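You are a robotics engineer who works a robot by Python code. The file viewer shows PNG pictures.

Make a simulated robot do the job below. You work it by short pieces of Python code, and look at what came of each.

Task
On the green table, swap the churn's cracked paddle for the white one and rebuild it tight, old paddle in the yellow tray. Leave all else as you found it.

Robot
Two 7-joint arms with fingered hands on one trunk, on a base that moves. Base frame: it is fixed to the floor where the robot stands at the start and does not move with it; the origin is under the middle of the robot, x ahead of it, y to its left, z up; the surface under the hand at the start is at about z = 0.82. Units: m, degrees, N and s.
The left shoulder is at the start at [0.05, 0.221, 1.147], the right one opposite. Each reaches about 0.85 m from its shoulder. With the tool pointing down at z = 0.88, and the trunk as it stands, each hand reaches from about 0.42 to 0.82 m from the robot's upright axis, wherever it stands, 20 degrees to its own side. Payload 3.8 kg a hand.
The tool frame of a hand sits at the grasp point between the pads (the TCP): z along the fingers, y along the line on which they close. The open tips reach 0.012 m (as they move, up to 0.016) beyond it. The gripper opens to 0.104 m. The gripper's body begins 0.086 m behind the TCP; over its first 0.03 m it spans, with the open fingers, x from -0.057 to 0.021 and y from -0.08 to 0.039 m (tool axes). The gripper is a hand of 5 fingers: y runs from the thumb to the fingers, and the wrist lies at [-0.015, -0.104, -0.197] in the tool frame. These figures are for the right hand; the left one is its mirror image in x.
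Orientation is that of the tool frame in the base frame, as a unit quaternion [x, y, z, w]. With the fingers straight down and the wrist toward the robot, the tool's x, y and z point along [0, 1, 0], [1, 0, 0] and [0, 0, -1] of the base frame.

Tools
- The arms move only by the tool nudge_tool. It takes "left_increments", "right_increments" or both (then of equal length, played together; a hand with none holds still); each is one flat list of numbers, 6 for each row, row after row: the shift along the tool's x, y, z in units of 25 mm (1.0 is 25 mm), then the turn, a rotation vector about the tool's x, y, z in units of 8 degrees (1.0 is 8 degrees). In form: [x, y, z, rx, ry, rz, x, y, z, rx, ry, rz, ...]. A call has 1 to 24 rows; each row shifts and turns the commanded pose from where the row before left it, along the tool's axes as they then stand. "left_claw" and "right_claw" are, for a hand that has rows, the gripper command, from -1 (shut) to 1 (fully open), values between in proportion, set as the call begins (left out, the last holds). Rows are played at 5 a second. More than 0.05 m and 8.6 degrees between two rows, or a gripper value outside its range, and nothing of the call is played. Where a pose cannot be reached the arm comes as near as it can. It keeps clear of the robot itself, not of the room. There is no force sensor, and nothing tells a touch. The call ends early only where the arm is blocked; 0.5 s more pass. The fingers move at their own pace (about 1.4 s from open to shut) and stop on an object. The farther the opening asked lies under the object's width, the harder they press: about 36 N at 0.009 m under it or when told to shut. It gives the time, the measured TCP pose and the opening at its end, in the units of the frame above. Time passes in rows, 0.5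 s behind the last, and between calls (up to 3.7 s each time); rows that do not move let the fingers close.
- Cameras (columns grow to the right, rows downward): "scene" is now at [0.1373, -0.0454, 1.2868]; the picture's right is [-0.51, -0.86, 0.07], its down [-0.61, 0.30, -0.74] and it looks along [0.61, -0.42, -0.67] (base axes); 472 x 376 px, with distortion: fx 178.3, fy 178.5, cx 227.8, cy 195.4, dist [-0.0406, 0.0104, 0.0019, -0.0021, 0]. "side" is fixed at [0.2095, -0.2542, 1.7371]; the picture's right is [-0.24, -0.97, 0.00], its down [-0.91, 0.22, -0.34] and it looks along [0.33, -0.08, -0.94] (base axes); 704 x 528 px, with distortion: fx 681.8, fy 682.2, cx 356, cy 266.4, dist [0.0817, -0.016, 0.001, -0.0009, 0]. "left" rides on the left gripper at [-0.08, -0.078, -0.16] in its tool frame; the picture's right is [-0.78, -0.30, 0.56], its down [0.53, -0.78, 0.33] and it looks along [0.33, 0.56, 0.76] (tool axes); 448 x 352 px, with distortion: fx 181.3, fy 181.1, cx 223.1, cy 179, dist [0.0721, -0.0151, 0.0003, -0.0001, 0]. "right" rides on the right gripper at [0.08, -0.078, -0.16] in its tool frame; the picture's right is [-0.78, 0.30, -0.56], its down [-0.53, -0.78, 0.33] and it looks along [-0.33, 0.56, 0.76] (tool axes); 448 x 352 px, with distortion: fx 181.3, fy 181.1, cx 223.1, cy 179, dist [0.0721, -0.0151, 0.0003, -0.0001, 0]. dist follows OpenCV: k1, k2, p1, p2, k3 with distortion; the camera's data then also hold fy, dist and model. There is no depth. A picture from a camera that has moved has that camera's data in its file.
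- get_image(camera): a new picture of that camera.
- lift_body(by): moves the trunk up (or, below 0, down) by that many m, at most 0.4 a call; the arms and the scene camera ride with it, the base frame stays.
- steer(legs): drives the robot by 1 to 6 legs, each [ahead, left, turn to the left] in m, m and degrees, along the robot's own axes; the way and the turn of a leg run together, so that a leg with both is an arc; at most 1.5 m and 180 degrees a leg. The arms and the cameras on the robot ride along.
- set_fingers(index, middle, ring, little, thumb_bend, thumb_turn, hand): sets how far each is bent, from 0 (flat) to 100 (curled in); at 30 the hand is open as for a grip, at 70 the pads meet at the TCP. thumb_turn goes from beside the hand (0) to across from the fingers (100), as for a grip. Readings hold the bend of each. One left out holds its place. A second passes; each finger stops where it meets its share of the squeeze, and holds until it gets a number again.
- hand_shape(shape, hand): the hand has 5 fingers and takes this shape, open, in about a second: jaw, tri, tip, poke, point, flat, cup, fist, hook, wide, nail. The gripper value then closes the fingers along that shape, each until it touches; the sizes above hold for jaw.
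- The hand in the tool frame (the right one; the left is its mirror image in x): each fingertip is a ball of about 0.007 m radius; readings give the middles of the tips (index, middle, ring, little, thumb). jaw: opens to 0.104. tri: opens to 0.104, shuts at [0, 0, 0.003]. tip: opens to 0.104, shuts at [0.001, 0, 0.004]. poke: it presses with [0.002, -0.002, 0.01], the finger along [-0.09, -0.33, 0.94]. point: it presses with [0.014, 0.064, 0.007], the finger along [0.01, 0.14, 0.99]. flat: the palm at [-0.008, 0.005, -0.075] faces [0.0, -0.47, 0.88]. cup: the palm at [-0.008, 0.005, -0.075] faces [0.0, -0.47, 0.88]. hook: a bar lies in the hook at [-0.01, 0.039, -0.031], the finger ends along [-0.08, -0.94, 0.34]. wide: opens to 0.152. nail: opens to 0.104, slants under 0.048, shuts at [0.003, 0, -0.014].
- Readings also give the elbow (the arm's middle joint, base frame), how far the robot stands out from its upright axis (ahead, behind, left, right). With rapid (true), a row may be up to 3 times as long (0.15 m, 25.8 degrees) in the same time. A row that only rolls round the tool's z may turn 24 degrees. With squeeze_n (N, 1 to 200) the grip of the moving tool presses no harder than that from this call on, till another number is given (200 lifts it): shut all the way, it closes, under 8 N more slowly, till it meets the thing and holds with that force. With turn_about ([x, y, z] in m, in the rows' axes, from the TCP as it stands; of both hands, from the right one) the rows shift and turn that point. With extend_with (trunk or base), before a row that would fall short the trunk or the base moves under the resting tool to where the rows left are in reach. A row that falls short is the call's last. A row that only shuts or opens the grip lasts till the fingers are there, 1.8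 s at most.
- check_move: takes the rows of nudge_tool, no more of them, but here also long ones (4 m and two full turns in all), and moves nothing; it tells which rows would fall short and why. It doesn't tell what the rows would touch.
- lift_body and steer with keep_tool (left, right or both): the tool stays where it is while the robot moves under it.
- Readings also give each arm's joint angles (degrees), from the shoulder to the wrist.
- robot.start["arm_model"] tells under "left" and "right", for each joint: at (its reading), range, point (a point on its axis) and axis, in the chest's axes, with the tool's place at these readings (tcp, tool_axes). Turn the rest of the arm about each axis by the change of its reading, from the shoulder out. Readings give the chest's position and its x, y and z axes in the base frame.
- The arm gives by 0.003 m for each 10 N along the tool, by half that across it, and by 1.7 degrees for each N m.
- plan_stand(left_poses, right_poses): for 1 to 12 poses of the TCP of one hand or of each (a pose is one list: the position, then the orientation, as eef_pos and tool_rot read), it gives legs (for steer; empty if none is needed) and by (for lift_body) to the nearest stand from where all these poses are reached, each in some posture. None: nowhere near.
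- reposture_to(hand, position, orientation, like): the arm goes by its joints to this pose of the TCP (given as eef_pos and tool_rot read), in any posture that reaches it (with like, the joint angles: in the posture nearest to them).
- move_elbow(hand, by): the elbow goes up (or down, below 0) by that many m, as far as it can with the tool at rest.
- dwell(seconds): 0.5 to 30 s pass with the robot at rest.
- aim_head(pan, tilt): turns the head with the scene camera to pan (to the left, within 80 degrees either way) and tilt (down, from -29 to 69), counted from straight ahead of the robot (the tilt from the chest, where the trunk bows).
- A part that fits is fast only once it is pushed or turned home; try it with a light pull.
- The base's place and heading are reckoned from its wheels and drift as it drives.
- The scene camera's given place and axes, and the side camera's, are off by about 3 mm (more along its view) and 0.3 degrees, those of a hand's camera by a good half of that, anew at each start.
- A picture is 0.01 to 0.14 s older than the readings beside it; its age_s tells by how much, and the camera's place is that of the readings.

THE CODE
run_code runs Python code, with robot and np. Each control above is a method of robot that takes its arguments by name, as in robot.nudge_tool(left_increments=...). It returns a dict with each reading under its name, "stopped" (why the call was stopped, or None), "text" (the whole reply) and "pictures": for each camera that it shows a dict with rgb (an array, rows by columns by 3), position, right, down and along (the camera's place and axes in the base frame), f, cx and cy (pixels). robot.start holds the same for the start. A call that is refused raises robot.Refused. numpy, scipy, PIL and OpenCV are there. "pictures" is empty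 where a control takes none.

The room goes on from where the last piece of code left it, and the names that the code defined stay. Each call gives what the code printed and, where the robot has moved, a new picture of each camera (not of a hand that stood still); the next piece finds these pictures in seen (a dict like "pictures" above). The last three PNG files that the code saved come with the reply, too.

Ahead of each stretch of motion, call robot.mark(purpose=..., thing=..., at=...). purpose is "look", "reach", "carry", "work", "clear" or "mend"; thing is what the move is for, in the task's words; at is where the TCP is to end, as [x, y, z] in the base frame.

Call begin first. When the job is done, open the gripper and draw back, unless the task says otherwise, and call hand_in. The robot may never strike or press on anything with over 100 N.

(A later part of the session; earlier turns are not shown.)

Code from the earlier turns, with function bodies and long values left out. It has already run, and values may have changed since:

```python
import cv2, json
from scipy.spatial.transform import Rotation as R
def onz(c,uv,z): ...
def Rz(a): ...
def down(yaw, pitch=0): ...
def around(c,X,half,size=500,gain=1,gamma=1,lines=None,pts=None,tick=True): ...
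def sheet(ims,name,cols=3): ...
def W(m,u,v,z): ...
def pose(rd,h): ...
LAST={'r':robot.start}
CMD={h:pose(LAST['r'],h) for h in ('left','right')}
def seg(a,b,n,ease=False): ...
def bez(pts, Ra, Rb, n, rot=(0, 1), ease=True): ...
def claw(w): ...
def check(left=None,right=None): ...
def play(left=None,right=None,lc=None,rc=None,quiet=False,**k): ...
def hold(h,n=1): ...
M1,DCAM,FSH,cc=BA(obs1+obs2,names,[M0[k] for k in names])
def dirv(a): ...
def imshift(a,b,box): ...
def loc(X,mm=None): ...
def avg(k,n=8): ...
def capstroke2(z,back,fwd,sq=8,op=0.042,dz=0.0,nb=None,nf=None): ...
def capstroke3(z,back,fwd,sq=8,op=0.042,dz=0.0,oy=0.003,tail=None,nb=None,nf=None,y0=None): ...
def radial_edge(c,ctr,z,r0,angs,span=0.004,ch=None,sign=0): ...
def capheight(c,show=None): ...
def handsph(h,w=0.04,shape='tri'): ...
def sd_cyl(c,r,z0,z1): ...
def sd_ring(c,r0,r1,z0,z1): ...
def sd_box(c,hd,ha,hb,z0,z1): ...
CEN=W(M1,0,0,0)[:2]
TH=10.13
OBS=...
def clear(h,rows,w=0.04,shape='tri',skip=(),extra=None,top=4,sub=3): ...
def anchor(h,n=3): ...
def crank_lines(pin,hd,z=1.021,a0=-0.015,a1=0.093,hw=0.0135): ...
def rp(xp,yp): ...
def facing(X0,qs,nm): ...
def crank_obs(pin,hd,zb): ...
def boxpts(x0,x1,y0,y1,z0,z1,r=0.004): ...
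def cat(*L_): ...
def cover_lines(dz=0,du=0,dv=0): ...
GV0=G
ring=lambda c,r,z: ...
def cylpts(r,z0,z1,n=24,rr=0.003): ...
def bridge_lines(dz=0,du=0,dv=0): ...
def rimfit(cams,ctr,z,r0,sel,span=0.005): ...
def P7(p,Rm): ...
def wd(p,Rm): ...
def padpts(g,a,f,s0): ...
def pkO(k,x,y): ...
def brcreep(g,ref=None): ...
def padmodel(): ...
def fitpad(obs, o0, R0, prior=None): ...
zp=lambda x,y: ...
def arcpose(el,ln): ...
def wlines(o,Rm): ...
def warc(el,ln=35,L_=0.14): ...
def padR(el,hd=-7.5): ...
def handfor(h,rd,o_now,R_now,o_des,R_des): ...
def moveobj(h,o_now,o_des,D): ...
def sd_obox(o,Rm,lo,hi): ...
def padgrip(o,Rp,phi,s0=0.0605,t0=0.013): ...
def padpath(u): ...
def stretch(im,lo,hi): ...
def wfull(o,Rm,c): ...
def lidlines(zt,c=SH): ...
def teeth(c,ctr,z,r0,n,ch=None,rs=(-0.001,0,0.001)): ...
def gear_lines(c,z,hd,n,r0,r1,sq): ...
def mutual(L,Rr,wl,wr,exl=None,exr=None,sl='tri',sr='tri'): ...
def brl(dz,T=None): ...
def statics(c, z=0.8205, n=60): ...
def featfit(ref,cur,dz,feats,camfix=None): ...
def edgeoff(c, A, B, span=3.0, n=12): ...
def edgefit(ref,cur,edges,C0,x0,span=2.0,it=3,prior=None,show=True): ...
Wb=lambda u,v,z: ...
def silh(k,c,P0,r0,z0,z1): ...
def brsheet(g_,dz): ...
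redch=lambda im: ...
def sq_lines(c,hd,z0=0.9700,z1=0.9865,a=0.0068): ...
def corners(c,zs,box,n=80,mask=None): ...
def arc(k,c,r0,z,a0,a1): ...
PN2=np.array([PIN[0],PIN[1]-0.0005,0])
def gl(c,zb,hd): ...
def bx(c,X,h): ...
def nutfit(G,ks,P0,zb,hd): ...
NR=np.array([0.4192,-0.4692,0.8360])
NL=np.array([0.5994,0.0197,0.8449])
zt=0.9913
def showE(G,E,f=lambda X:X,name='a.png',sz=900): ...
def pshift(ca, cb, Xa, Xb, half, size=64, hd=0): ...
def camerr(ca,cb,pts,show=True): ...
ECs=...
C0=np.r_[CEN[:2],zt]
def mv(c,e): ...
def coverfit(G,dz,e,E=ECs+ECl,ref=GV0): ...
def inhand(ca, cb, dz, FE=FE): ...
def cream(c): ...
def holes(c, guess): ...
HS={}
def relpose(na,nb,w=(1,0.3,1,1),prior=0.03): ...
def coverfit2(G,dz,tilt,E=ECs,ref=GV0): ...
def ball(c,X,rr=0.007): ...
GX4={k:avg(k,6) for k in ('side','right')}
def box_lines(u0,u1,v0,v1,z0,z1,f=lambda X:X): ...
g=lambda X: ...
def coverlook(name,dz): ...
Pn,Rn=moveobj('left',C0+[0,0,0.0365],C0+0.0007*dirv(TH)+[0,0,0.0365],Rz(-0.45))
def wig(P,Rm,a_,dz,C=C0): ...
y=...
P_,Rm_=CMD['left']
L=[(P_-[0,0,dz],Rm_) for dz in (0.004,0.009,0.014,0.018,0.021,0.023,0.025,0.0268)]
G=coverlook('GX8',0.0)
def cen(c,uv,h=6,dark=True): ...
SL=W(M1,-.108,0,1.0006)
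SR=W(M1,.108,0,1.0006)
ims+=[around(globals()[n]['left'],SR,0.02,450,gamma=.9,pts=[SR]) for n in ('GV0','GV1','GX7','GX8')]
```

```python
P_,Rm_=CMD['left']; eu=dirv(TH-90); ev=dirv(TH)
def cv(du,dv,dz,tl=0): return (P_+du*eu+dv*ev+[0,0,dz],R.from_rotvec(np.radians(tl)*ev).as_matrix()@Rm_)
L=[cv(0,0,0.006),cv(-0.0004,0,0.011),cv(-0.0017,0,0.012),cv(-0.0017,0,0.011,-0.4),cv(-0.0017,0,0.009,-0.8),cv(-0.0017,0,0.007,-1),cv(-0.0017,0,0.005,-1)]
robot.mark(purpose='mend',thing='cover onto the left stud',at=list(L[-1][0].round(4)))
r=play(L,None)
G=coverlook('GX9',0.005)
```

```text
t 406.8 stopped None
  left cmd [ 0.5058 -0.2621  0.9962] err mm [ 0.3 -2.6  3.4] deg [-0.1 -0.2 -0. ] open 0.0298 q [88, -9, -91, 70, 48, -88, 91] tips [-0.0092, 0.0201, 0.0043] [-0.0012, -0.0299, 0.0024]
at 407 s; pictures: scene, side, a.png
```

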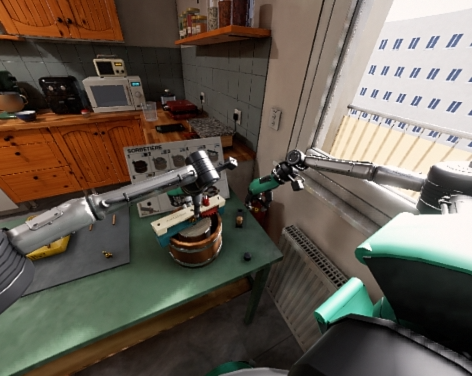

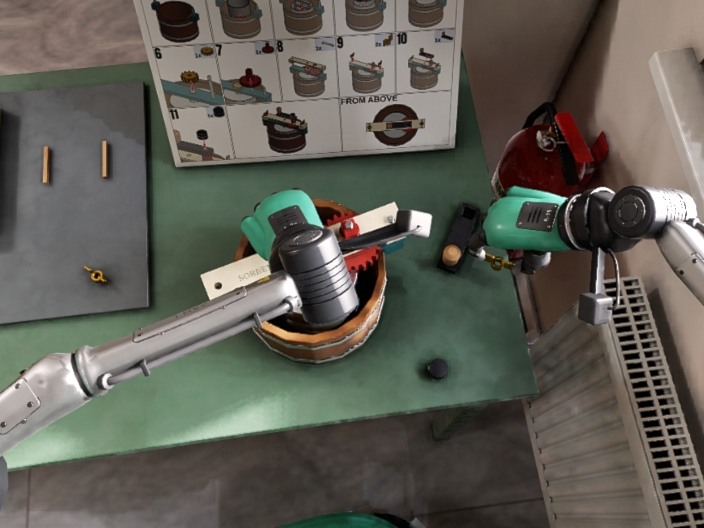

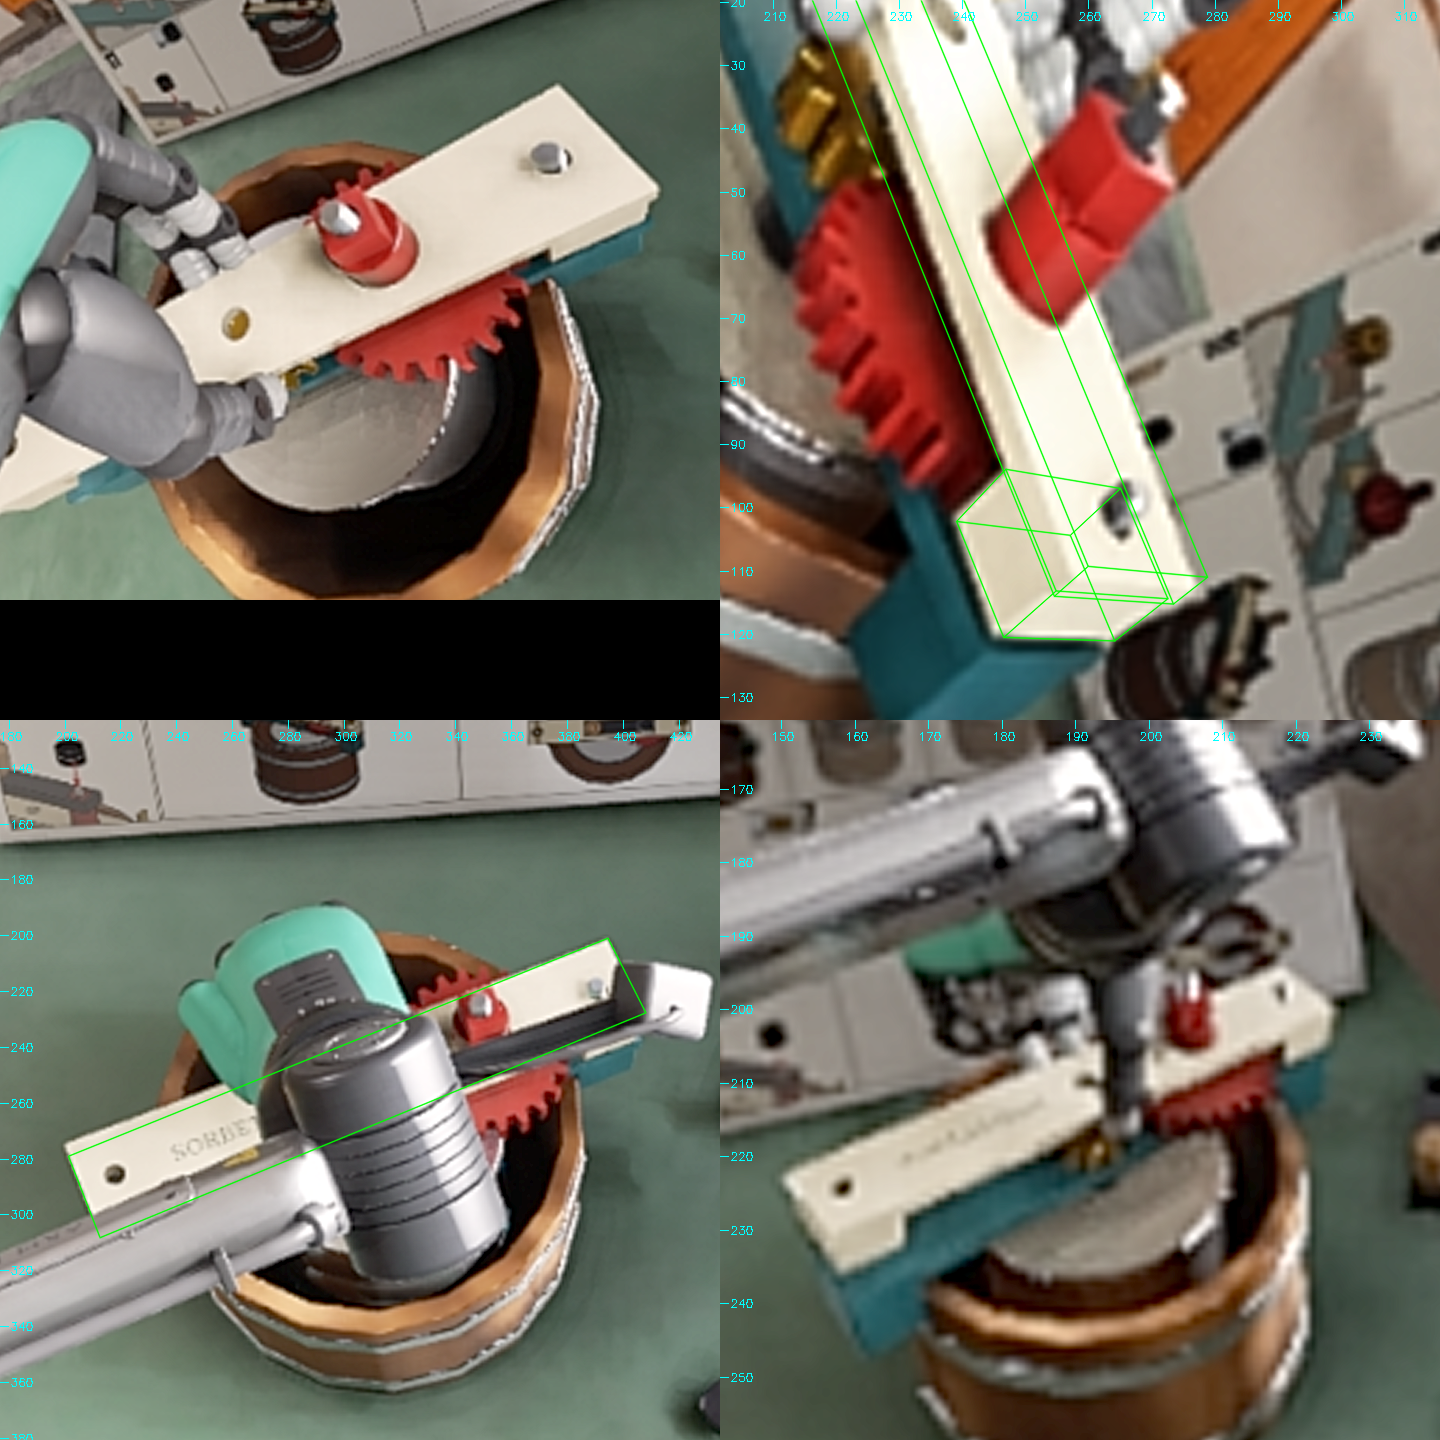

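```python
ims=[around(globals()[n]['side'],SL,0.016,450,gamma=.6,pts=[SL]) for n in ('GV0','GV1','GX8','GX9')]
ims+=[around(globals()[n]['side'],SR,0.016,450,gamma=.9,pts=[SR]) for n in ('GV0','GV1','GX8','GX9')]
ims+=[around(globals()[n]['left'],np.r_[PN2[:2],0.998],0.028,450,gamma=.9) for n in ('GV0','GV1','GX8','GX9')]
ims+=[around(globals()[n]['scene'],W(M1,-.108,0,0.98),0.045,450,gamma=.9) for n in ('GV0','GX7','GX8','GX9')]
sheet(ims,'a.png',4)
for t_ in (2.5,3,3.5,4):
    for dz in (0.008,0.009,0.010): 
        x0=np.r_[0,0,dz,np.radians(t_)*dirv(TH)]
        x,f=edgefit(GV0,G,ECs[:5],C0,x0,span=2.5,prior=[.005,.005,.0002,.0005,.0005,.03],show=False)
        print(t_,dz,[np.round([(f(X)-X)@eu*1000,(f(X)-X)@ev*1000,(f(X)-X)[2]*1000],1).tolist() for X in (W(M1,-.108,0,0.9825),W(M1,.108,0,0.9825))])
```

```text
2.5 0.008 [[0.1, 2.2, 12.7], [-0.1, 0.6, 3.3]]
2.5 0.009 [[0.2, 1.8, 13.7], [-0.0, 0.2, 4.3]]
2.5 0.01 [[0.2, 1.3, 14.7], [0.0, -0.2, 5.3]]
3 0.008 [[0.1, 1.8, 13.7], [-0.2, 1.0, 2.4]]
3 0.009 [[0.2, 1.4, 14.7], [-0.1, 0.6, 3.4]]
3 0.01 [[0.3, 1.0, 15.7], [-0.0, 0.2, 4.4]]
3.5 0.008 [[0.1, 1.4, 14.6], [-0.3, 1.4, 1.4]]
3.5 0.009 [[0.2, 1.0, 15.6], [-0.2, 1.0, 2.4]]
3.5 0.01 [[0.3, 0.6, 16.6], [-0.1, 0.5, 3.4]]
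4 0.008 [[0.2, 1.0, 15.6], [-0.3, 1.8, 0.5]]
4 0.009 [[0.3, 0.6, 16.6], [-0.3, 1.3, 1.5]]
4 0.01 [[0.3, 0.2, 17.6], [-0.2, 0.9, 2.5]]
at 407 s; pictures: a.png
```

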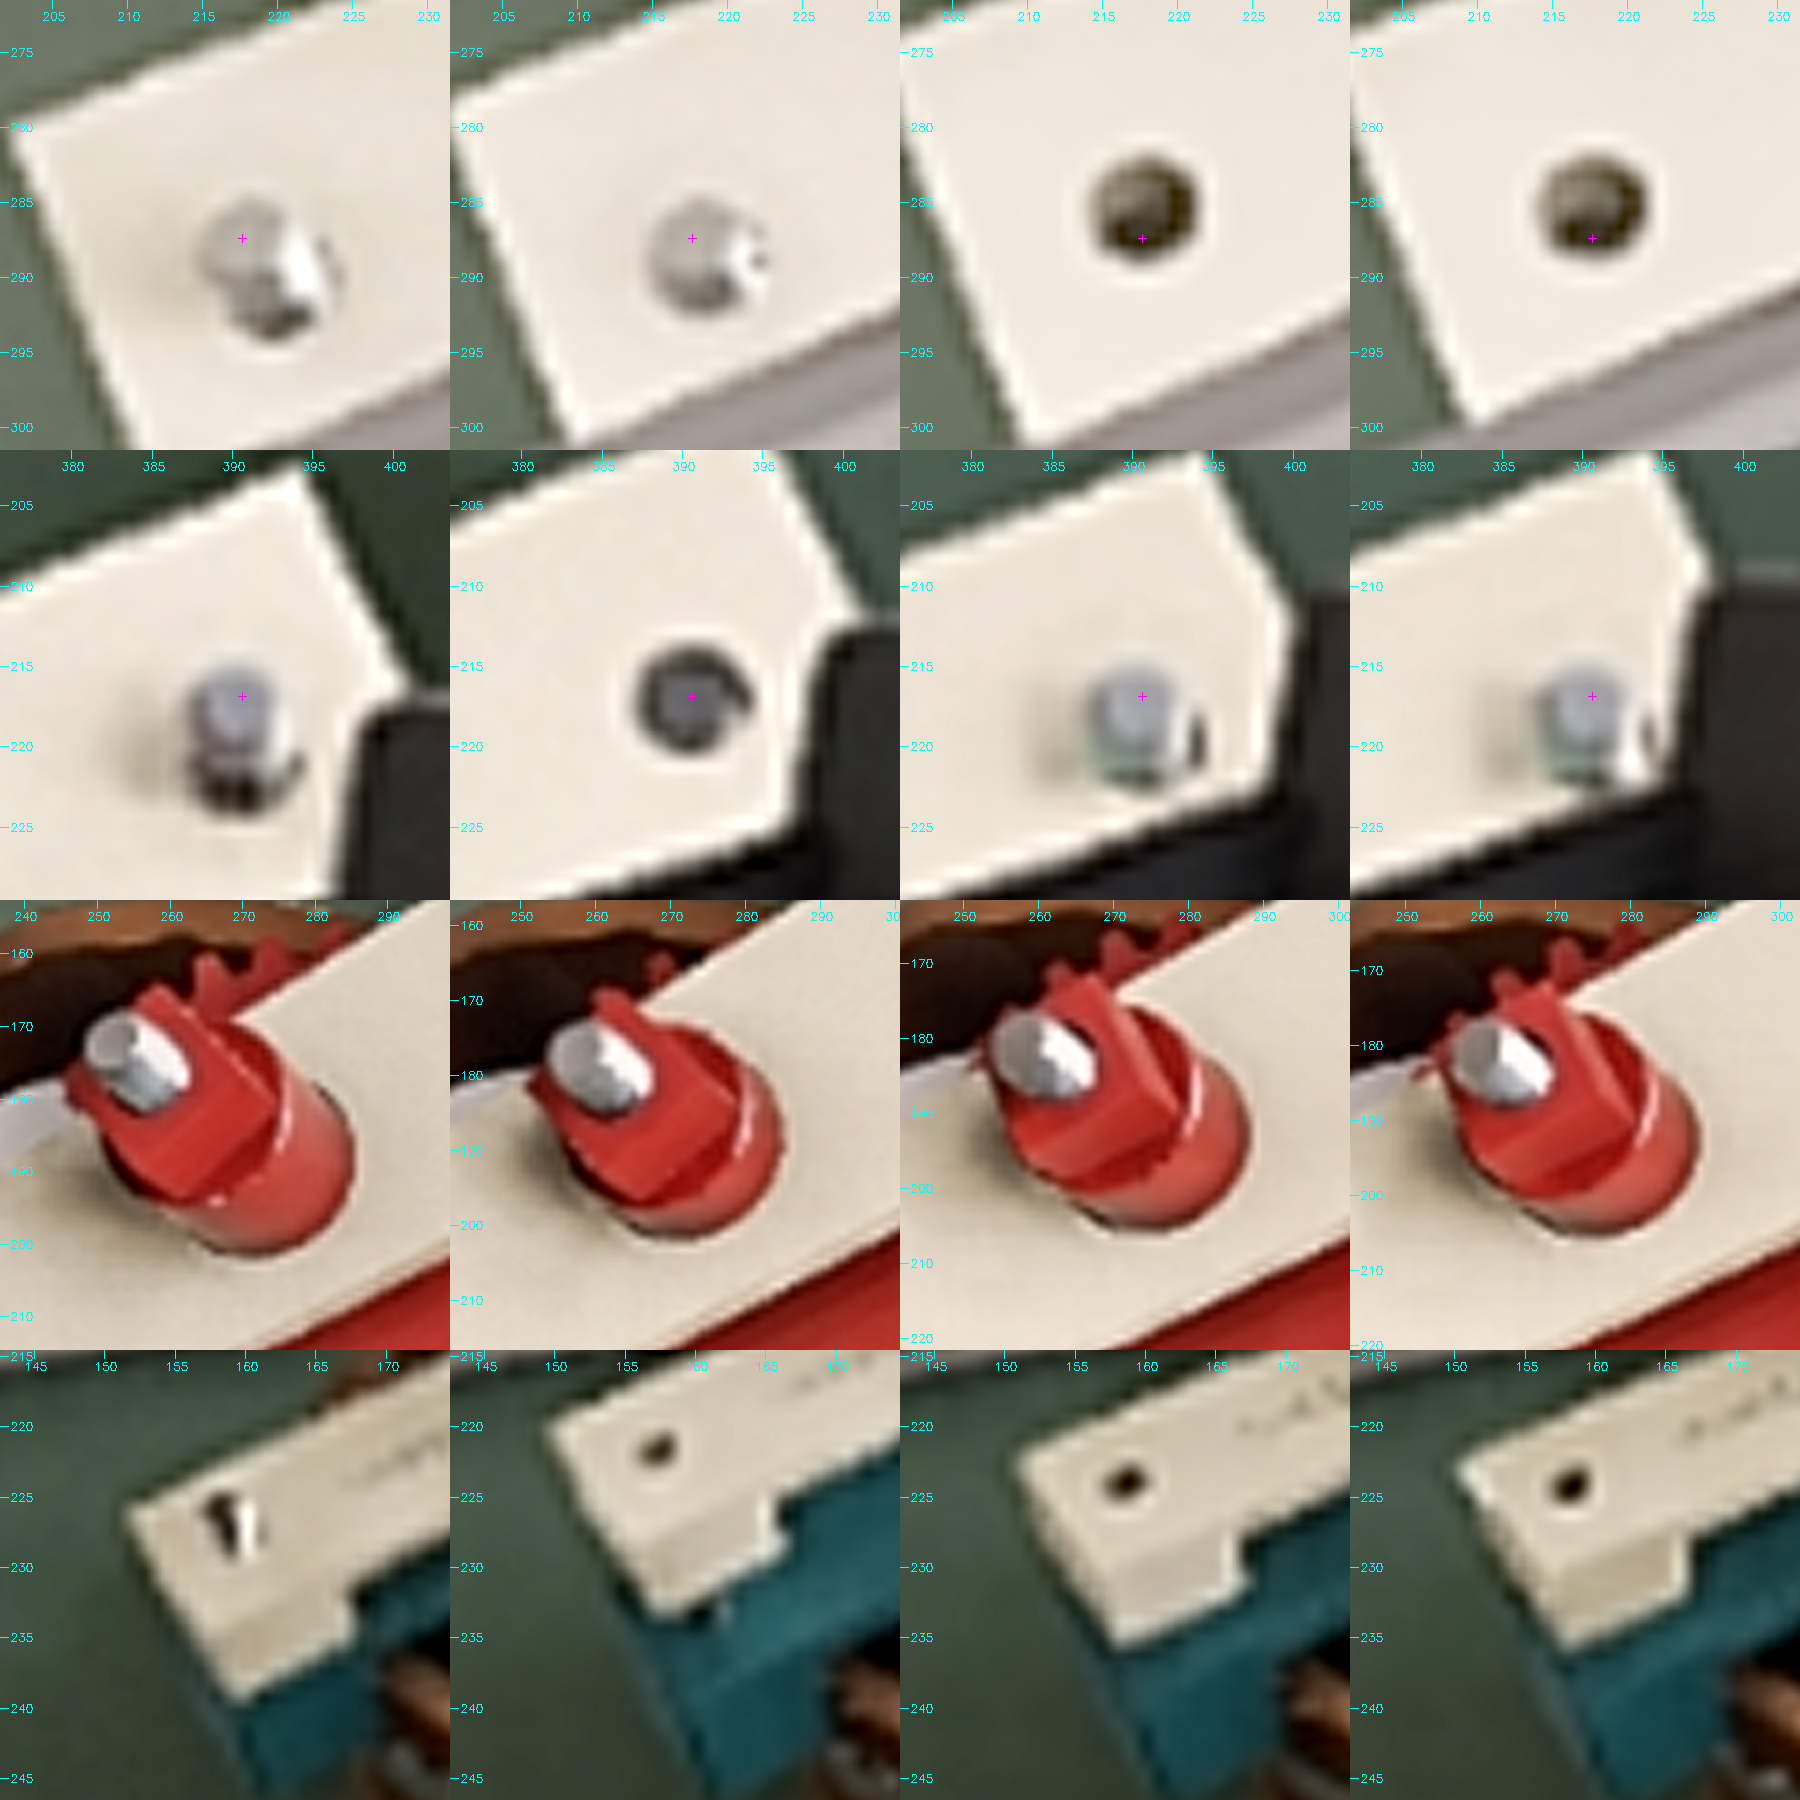

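```python
P_,Rm_=CMD['left']
def piv(a_,dz,du=0,dv=0):
    D=R.from_rotvec(np.radians(a_)*ev).as_matrix(); return (SL+D@(P_-SL)+[0,0,dz]+du*eu+dv*ev,D@Rm_)
L=[piv(-0.6,0.0025),piv(-1.5,0.003),piv(-2.5,0.003),piv(-3.4,0.003),piv(-3.9,0.0025),piv(-3.9,0.0015,0,-0.0004),piv(-3.9,0.0005,0,0.0)]
robot.mark(purpose='mend',thing='cover level on the studs',at=list(L[-1][0].round(4)))
r=play(L,None)
G=coverlook('GX10',0.013)
```

```text
t 408.5 stopped None
  left cmd [ 0.5058 -0.2622  1.0039] err mm [ 1.2 -1.1 -2.4] deg [-0.1 -0.3 -0.2] open 0.0296 q [88, -6, -90, 74, 47, -87, 94] tips [-0.0092, 0.0201, 0.0043] [-0.0012, -0.0299, 0.0024]
at 409 s; pictures: scene, left, side, a.png
```

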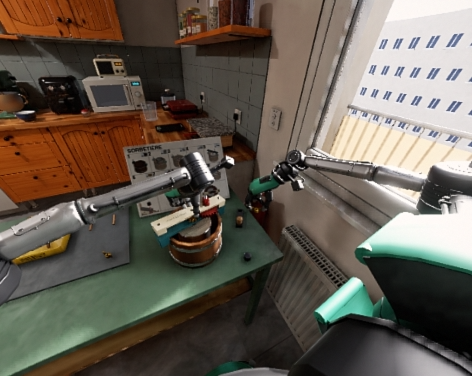

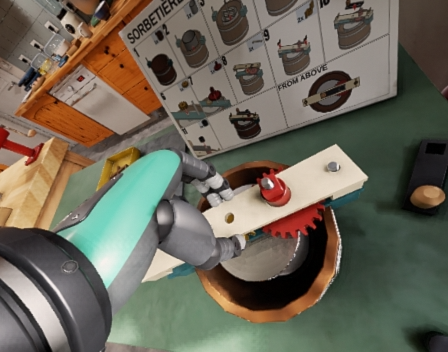

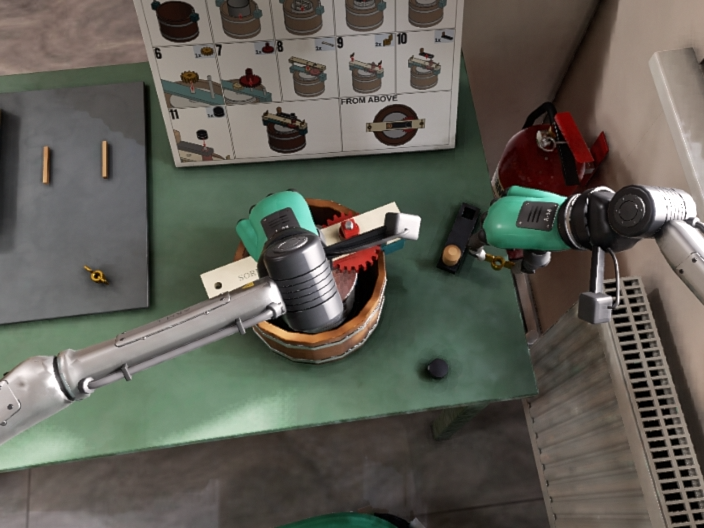

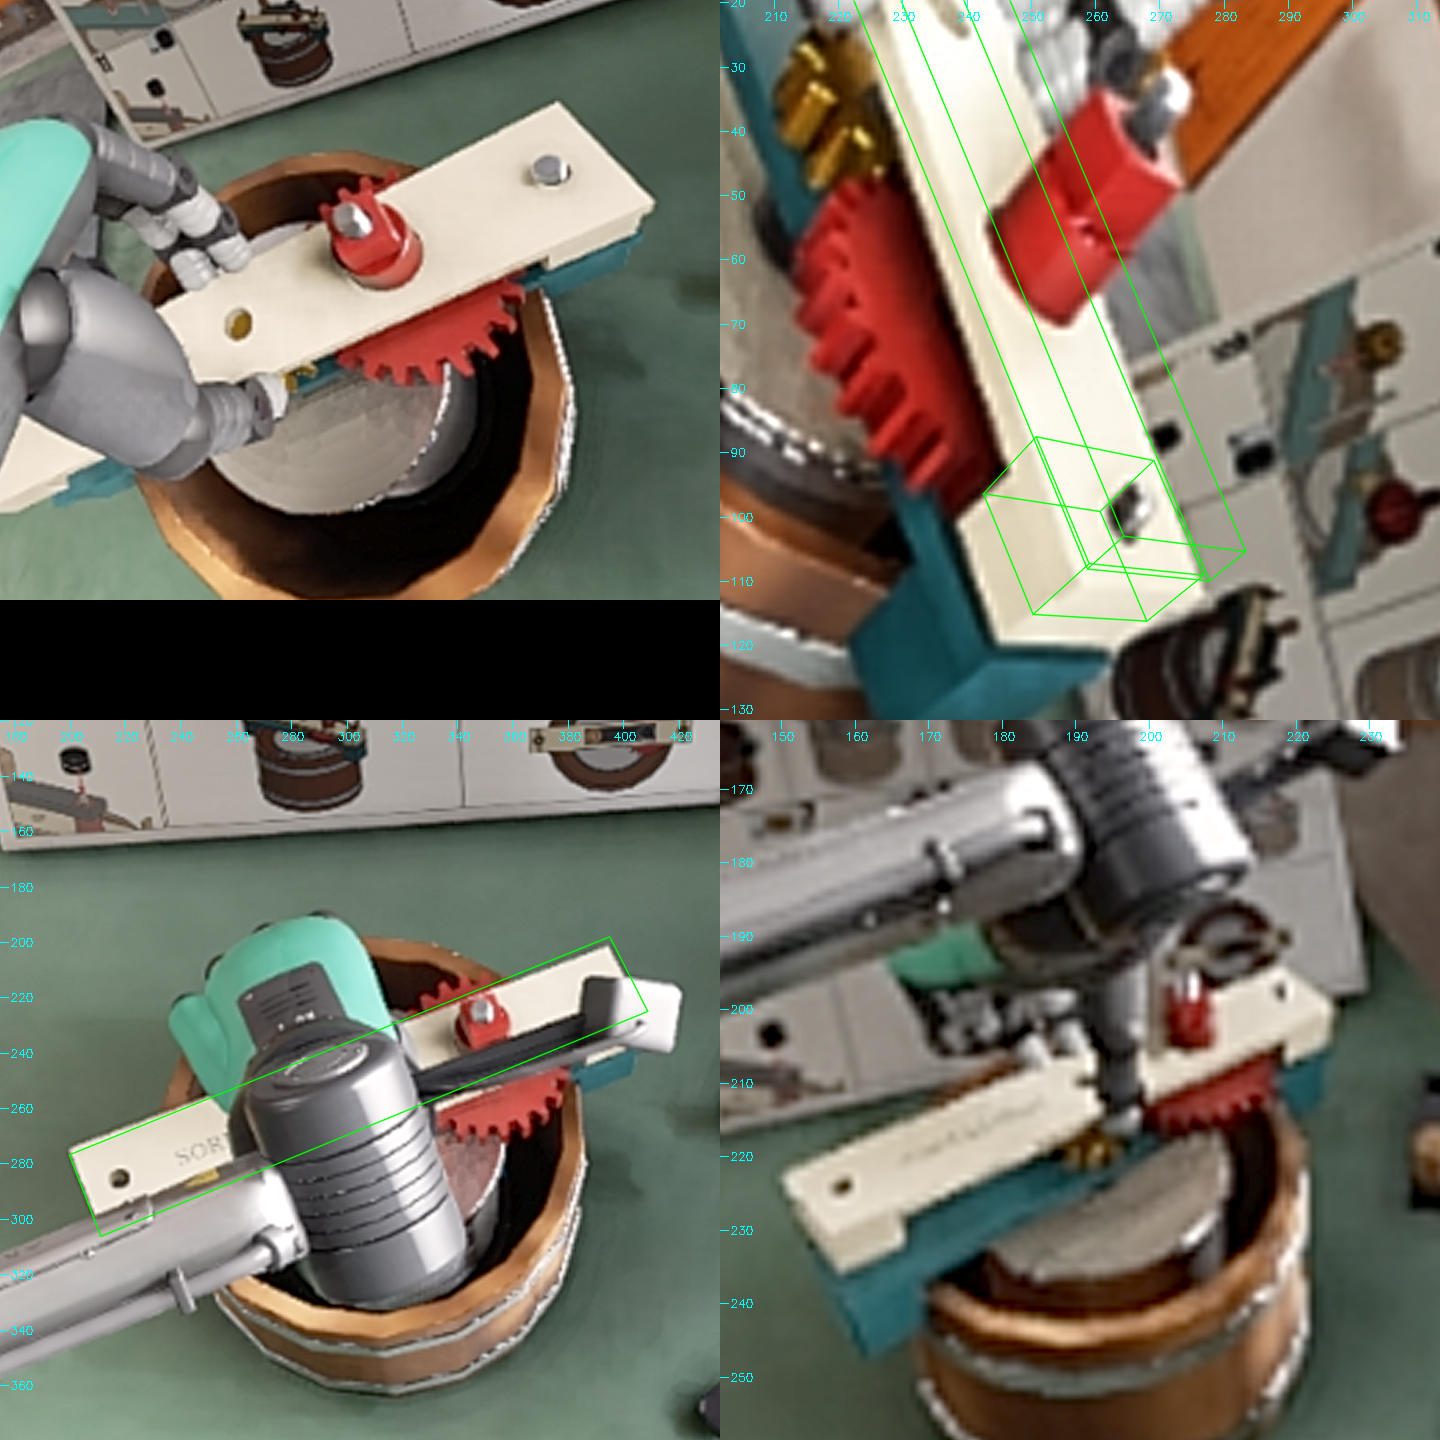

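```python
P_,Rm_=CMD['left']
PL=W(M1,-0.104,0.0015,1.0045); RL=down(10.13)
L=[(P_-[0,0,0.002],Rm_)]*2+seg((P_-[0,0,0.001],Rm_),(PL,RL),6,True)
clear('left',L,0.06,'tri',skip=(),top=4)
robot.mark(purpose='mend',thing="cover's high left end",at=list(PL.round(4)))
r=play(L,None,lc=claw(0.06))
G=coverlook('GX11',0.009)
```

```text
left clear: [('pinion', 13, 'thumb', 0.0), ('shaft', 20, 'thumb', 0.0), ('studL', 24, 'thumb', 7.0), ('gear', 25, 'thumb', 0.0)]
t 411.2 stopped None
  left cmd [ 0.4842 -0.1628  1.0045] err mm [ 0.9 -0.  -1.6] deg [-0.2 -0.1  0. ] open 0.0593 q [88, 12, -90, 97, 48, -92, 94] tips [-0.0091, 0.036, 0.0038] [0.0001, -0.0386, 0.0026]
at 411 s; pictures: scene, left, side, a.png
```

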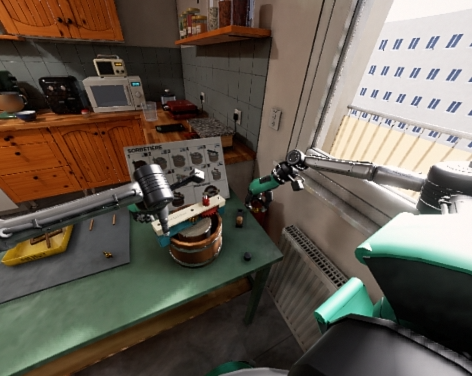

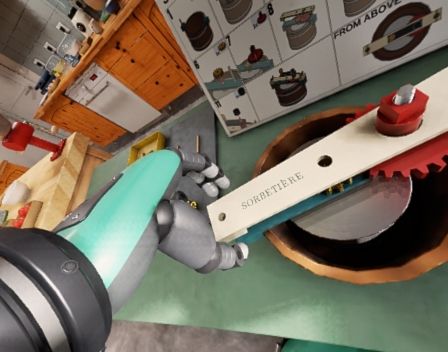

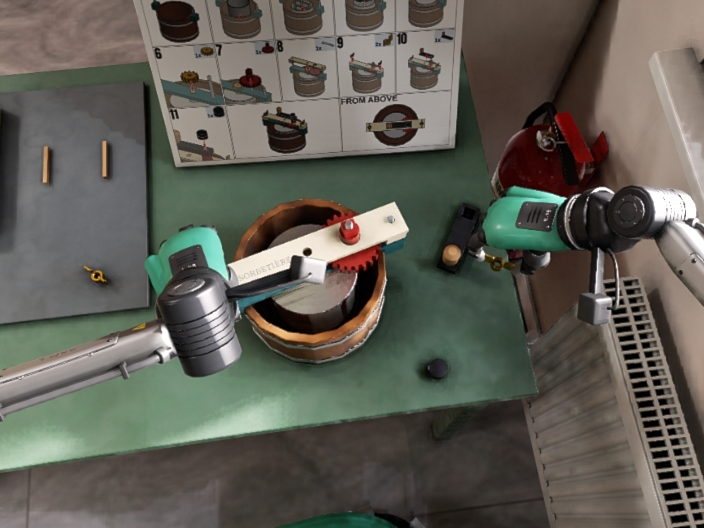

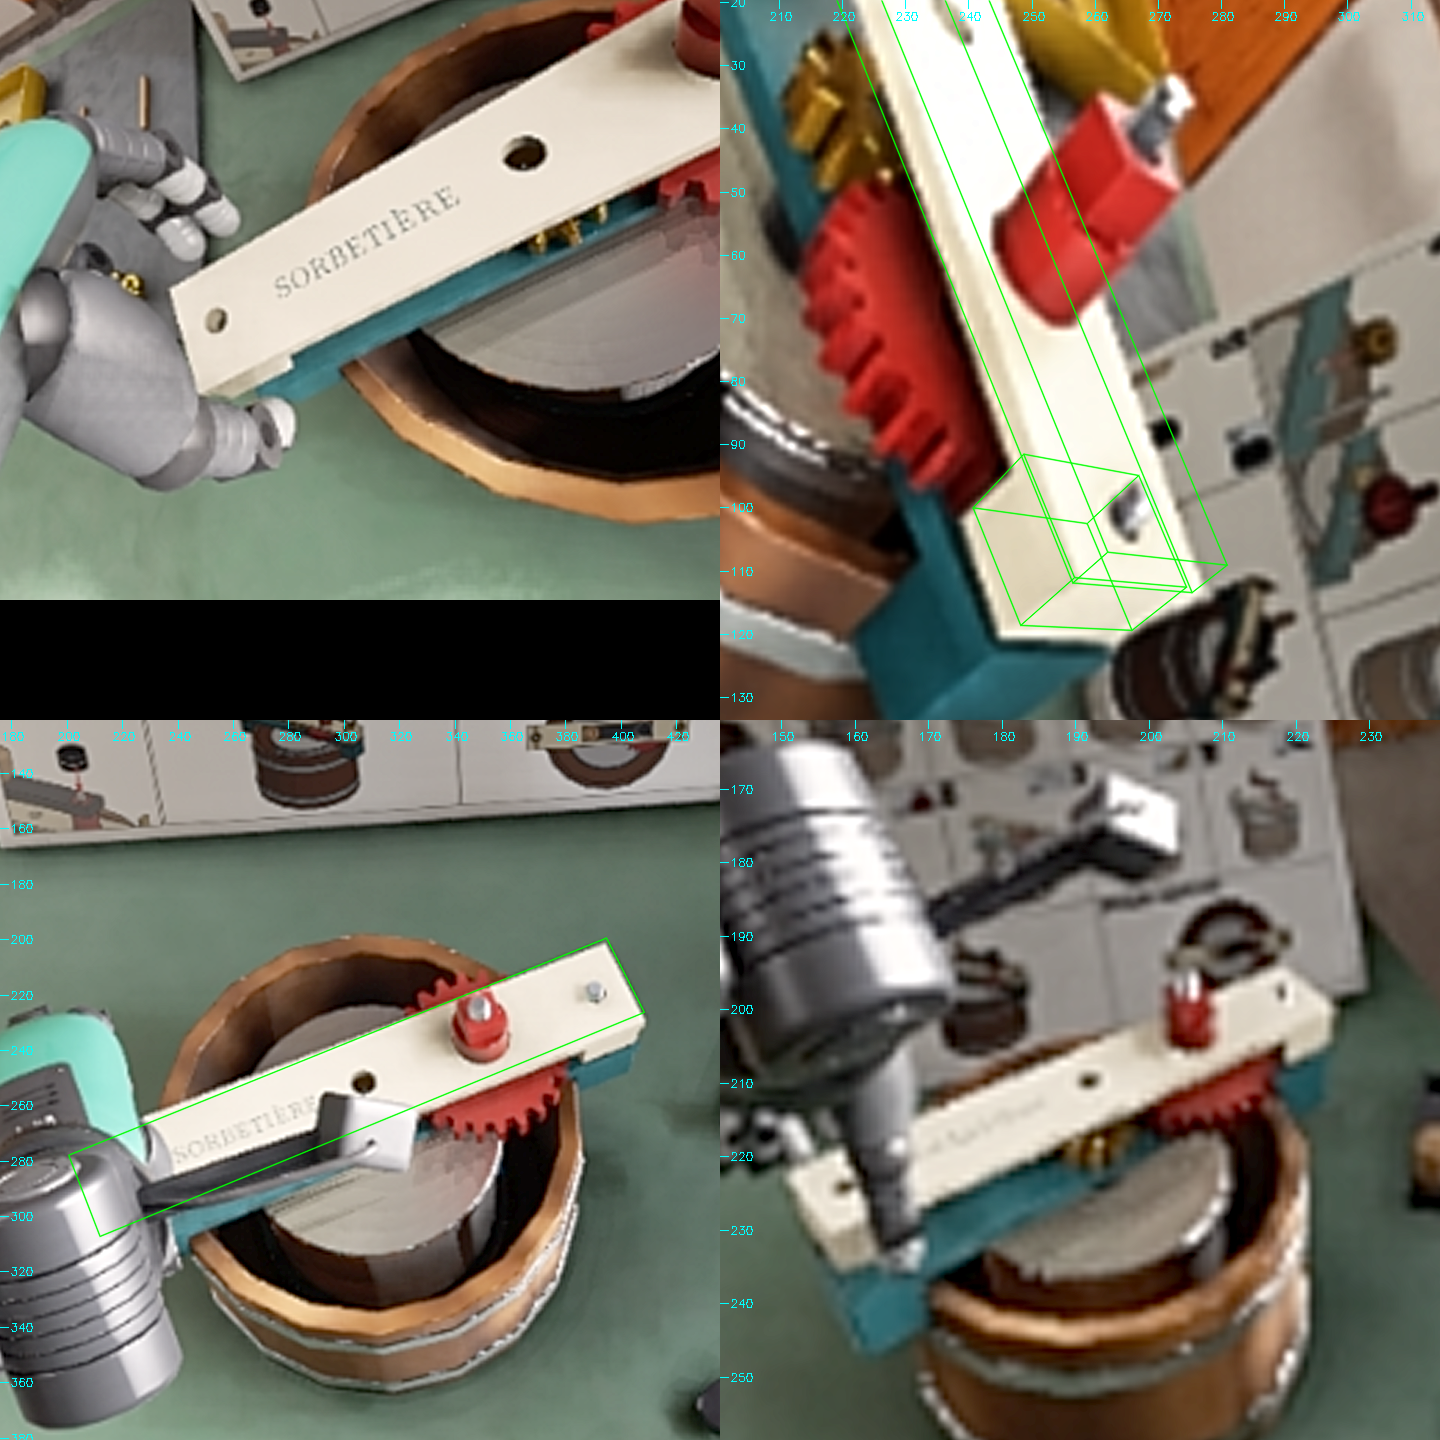

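```python
r=play(hold('left',1),None,lc=-1,squeeze_n=20)
P_,Rm_=CMD['left']
L=[cv(du*1e-3,dv*1e-3,dz*1e-3) for du,dv,dz in ((0,0,0),(-1.2,0,-0.3),(-1.2,1.2,-1),(-1.2,-1.2,-1.7),(-1.2,0.8,-2.4),(0.3,0,-3.1),(-1.0,-0.5,-3.8),(-0.5,0,-4.5))]
robot.mark(purpose='mend',thing="cover's left end down on its stud",at=list(L[-1][0].round(4)))
r=play(L,None)
G=coverlook('GX12',0.007)
sheet([around(globals()[n]['left'],SL,0.035,600,gamma=.9,pts=[SL]) for n in ('GX11','GX12')]+[around(globals()[n]['scene'],W(M1,0,0,0.99),0.14,600,gamma=.9) for n in ('GX11','GX12')],'b.png',2)
```

```text
t 413.9 stopped None
  left cmd [ 0.4842 -0.1628  1.0045] err mm [ 0.5 -0.1 -1.7] deg [-0.2 -0.1 -0.2] open 0.0019 q [88, 12, -90, 97, 48, -92, 94] tips [-0.0081, 0.0027, 0.0039] [-0.0009, -0.01, 0.0026]
t 415.7 stopped None
  left cmd [ 0.4841 -0.1623  1.    ] err mm [ 1.8 -1.5  5.6] deg [-0.7 -0.5  0. ] open 0.0 q [88, 12, -90, 97, 48, -92, 94] tips [-0.008, 0.0031, 0.002] [-0.0018, -0.0052, 0.002]
at 416 s; pictures: scene, left, side, a.png, b.png
```

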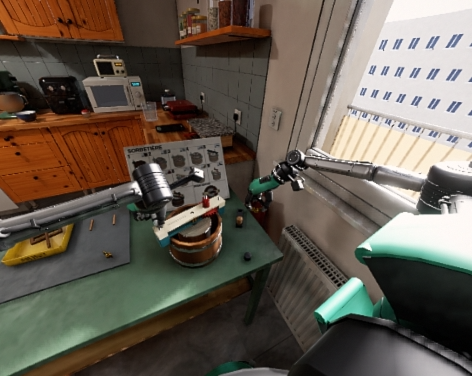

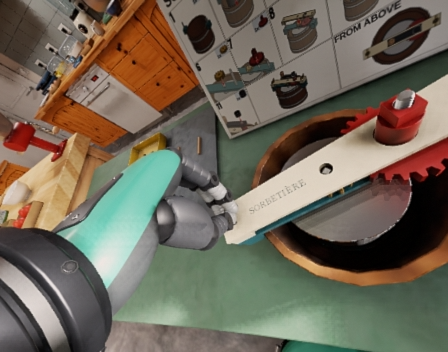

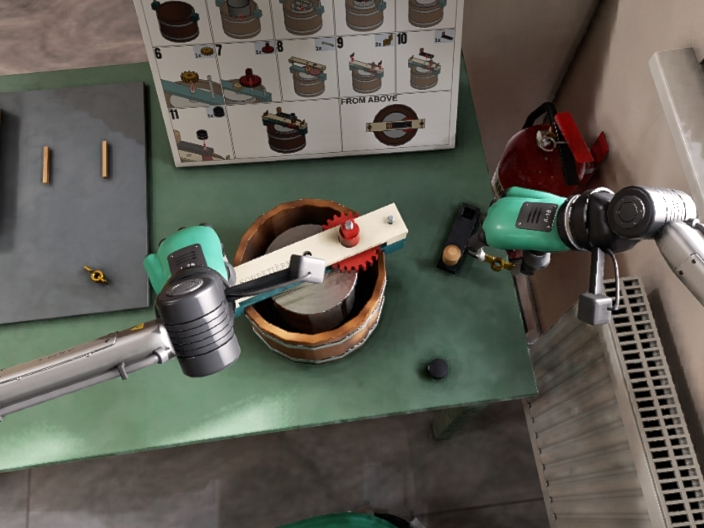

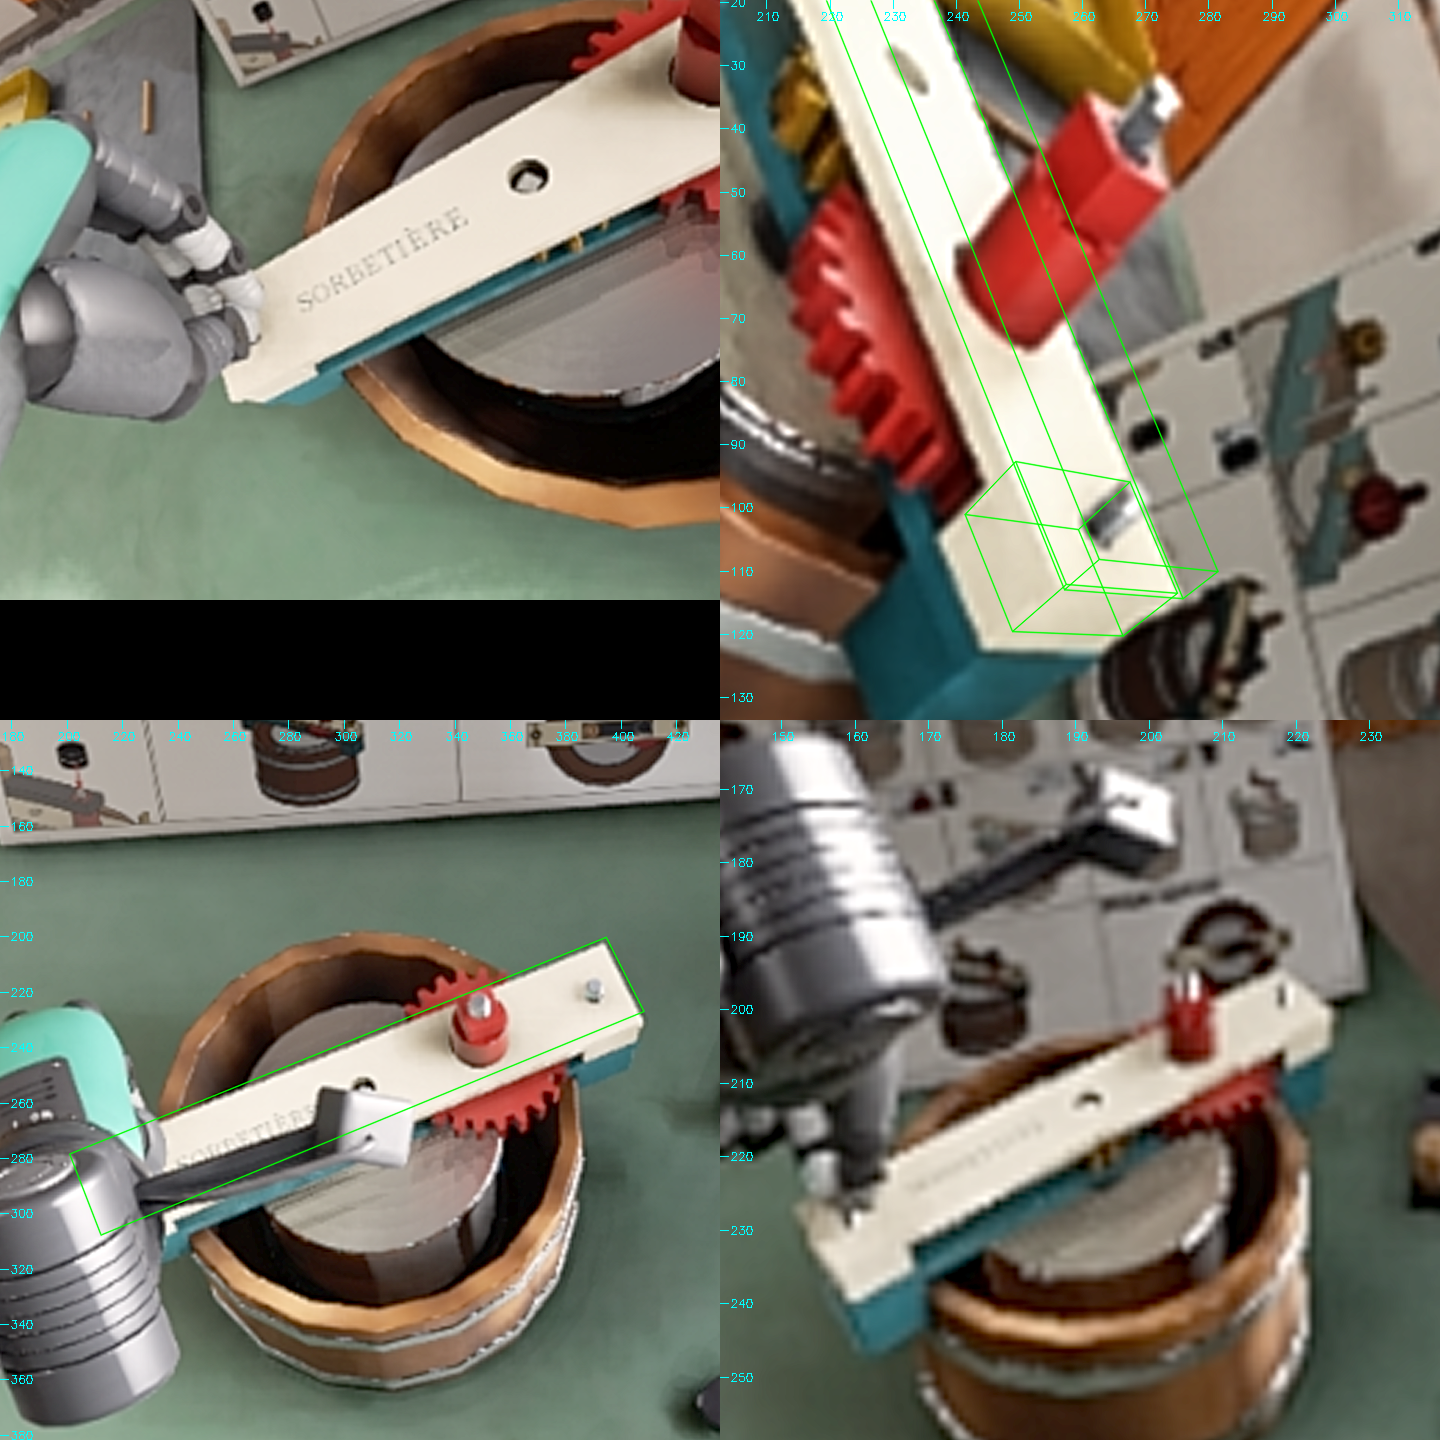

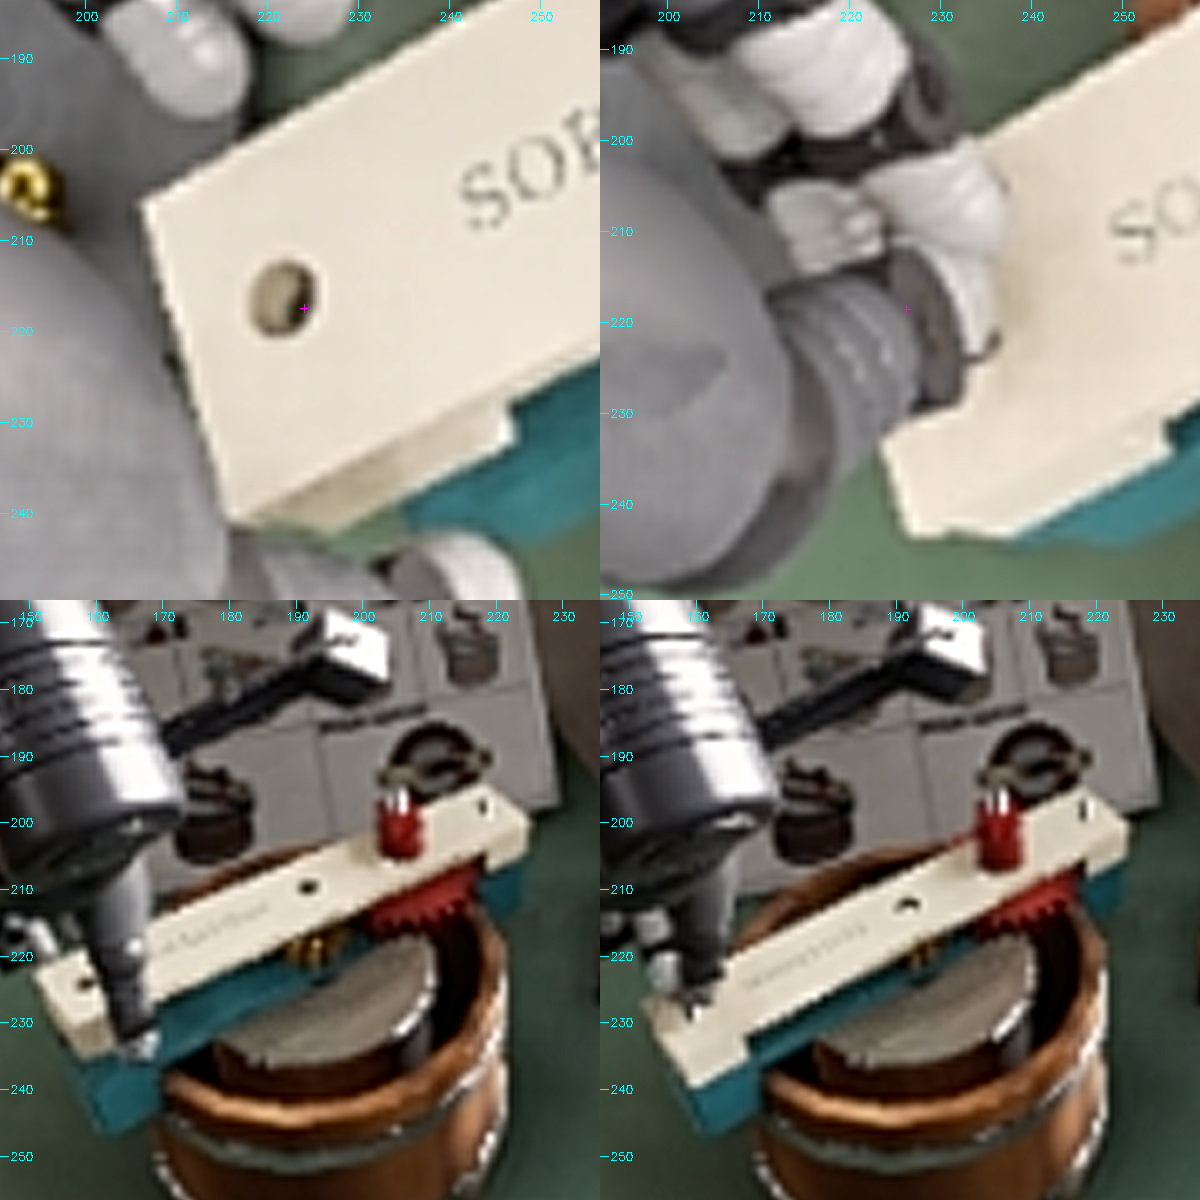

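```python
OBS['cover']=sd_box(CEN,TH-90,0.122,0.019,0.9676,0.9913); OBS.pop('coverP',None); OBS.pop('nutR',None)
def nut_lines(b,Rn):
    # nut with base centre b; Rn columns: wing direction, across, up
    f=lambda P_:b+np.array(P_)@Rn.T; out=[]
    for s in(-1,1):
        out.append(f([(s*r_,0,z) for r_,z in((0.007,0.004),(0.018,0.004),(0.018,0.0205),(0.007,0.0205),(0.007,0.004))]))
    a=np.linspace(0,2*np.pi,30)
    return out+[f(np.c_[r_*np.cos(a),r_*np.sin(a),0*a+z]) for r_,z in ((0.0075,0),(0.007,0.0095),(0.0035,0.0095))]
def nut_in(h,G,off=(0,0,0.0157),tilt=0,yaw=0):
    c=G[h]; p,Rm=pose(LAST['r'],h)
    Rn=Rm@np.array([[0,1,0],[1,0,0],[0,0,-1.]]).T@R.from_euler('xz',[tilt,yaw],degrees=True).as_matrix()
    piv_=p+Rm@np.array([off[0],off[1],0.004]); return piv_-Rn[:,2]*(off[2]-0.004),Rn
b,Rn=nut_in('right',G,(-0.0002,0.0,0.0160))
sheet([around(G['right'],b+[0,0,0.01],0.03,600,gamma=.7,lines=nut_lines(b,Rn)),around(G['side'],b+[0,0,0.01],0.03,600,gamma=.7,lines=nut_lines(b,Rn)),around(GX4['right'],NR-[0,0,0.005],0.03,600,gamma=.7),around(G['right'],b+[0,0,0.01],0.03,600,gamma=.7)],'a.png',2)
print(imshift(GX4['right']['rgb'],G['right']['rgb'],(210,203,226,226)))
P_,Rm_=CMD['left']; RNL=down(41)
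L=seg(CMD['left'],(P_+[0,0,0.025],Rm_),2,True)
L+=bez([L[-1][0],P_+[0.0,0.01,0.08],[0.57,-0.03,1.03],NL+[0,0,0.10],NL+[0,0,0.05]],Rm_,RNL,12,rot=(0.1,0.9))
clear('left',L[2:],0.05,'tri',top=4); check(L+[(NL+[0,0,0.025],RNL),(NL,RNL)],None)
```

```text
Traceback (most recent call last):
  File "code253", line 15, in <module>
    print(imshift(GX4['right']['rgb'],G['right']['rgb'],(210,203,226,226)))
          ~~~~~~~^^^^^^^^^^^^^^^^^^^^^^^^^^^^^^^^^^^^^^^^^^^^^^^^^^^^^^^^^
  File "code45", line 8, in imshift
    w=np.eye(2,3,dtype=np.float32); cc_,w=cv2.findTransformECC(A_,B_,w,cv2.MOTION_TRANSLATION,(3,100,1e-5),None,3); return w[:,2].round(2),round(cc_,3)
                                          ~~~~~~~~~~~~~~~~~~~~^^^^^^^^^^^^^^^^^^^^^^^^^^^^^^^^^^^^^^^^^^^^^^^^^^^^
cv2.error: OpenCV(4.12.0) /io/opencv/modules/video/src/ecc.cpp:589: error: (-7:Iterations do not converge) The algorithm stopped before its convergence. The correlation is going to be minimized. Images may be uncorrelated or non-overlapped in function 'findTransformECC'
at 416 s; pictures: a.png
```

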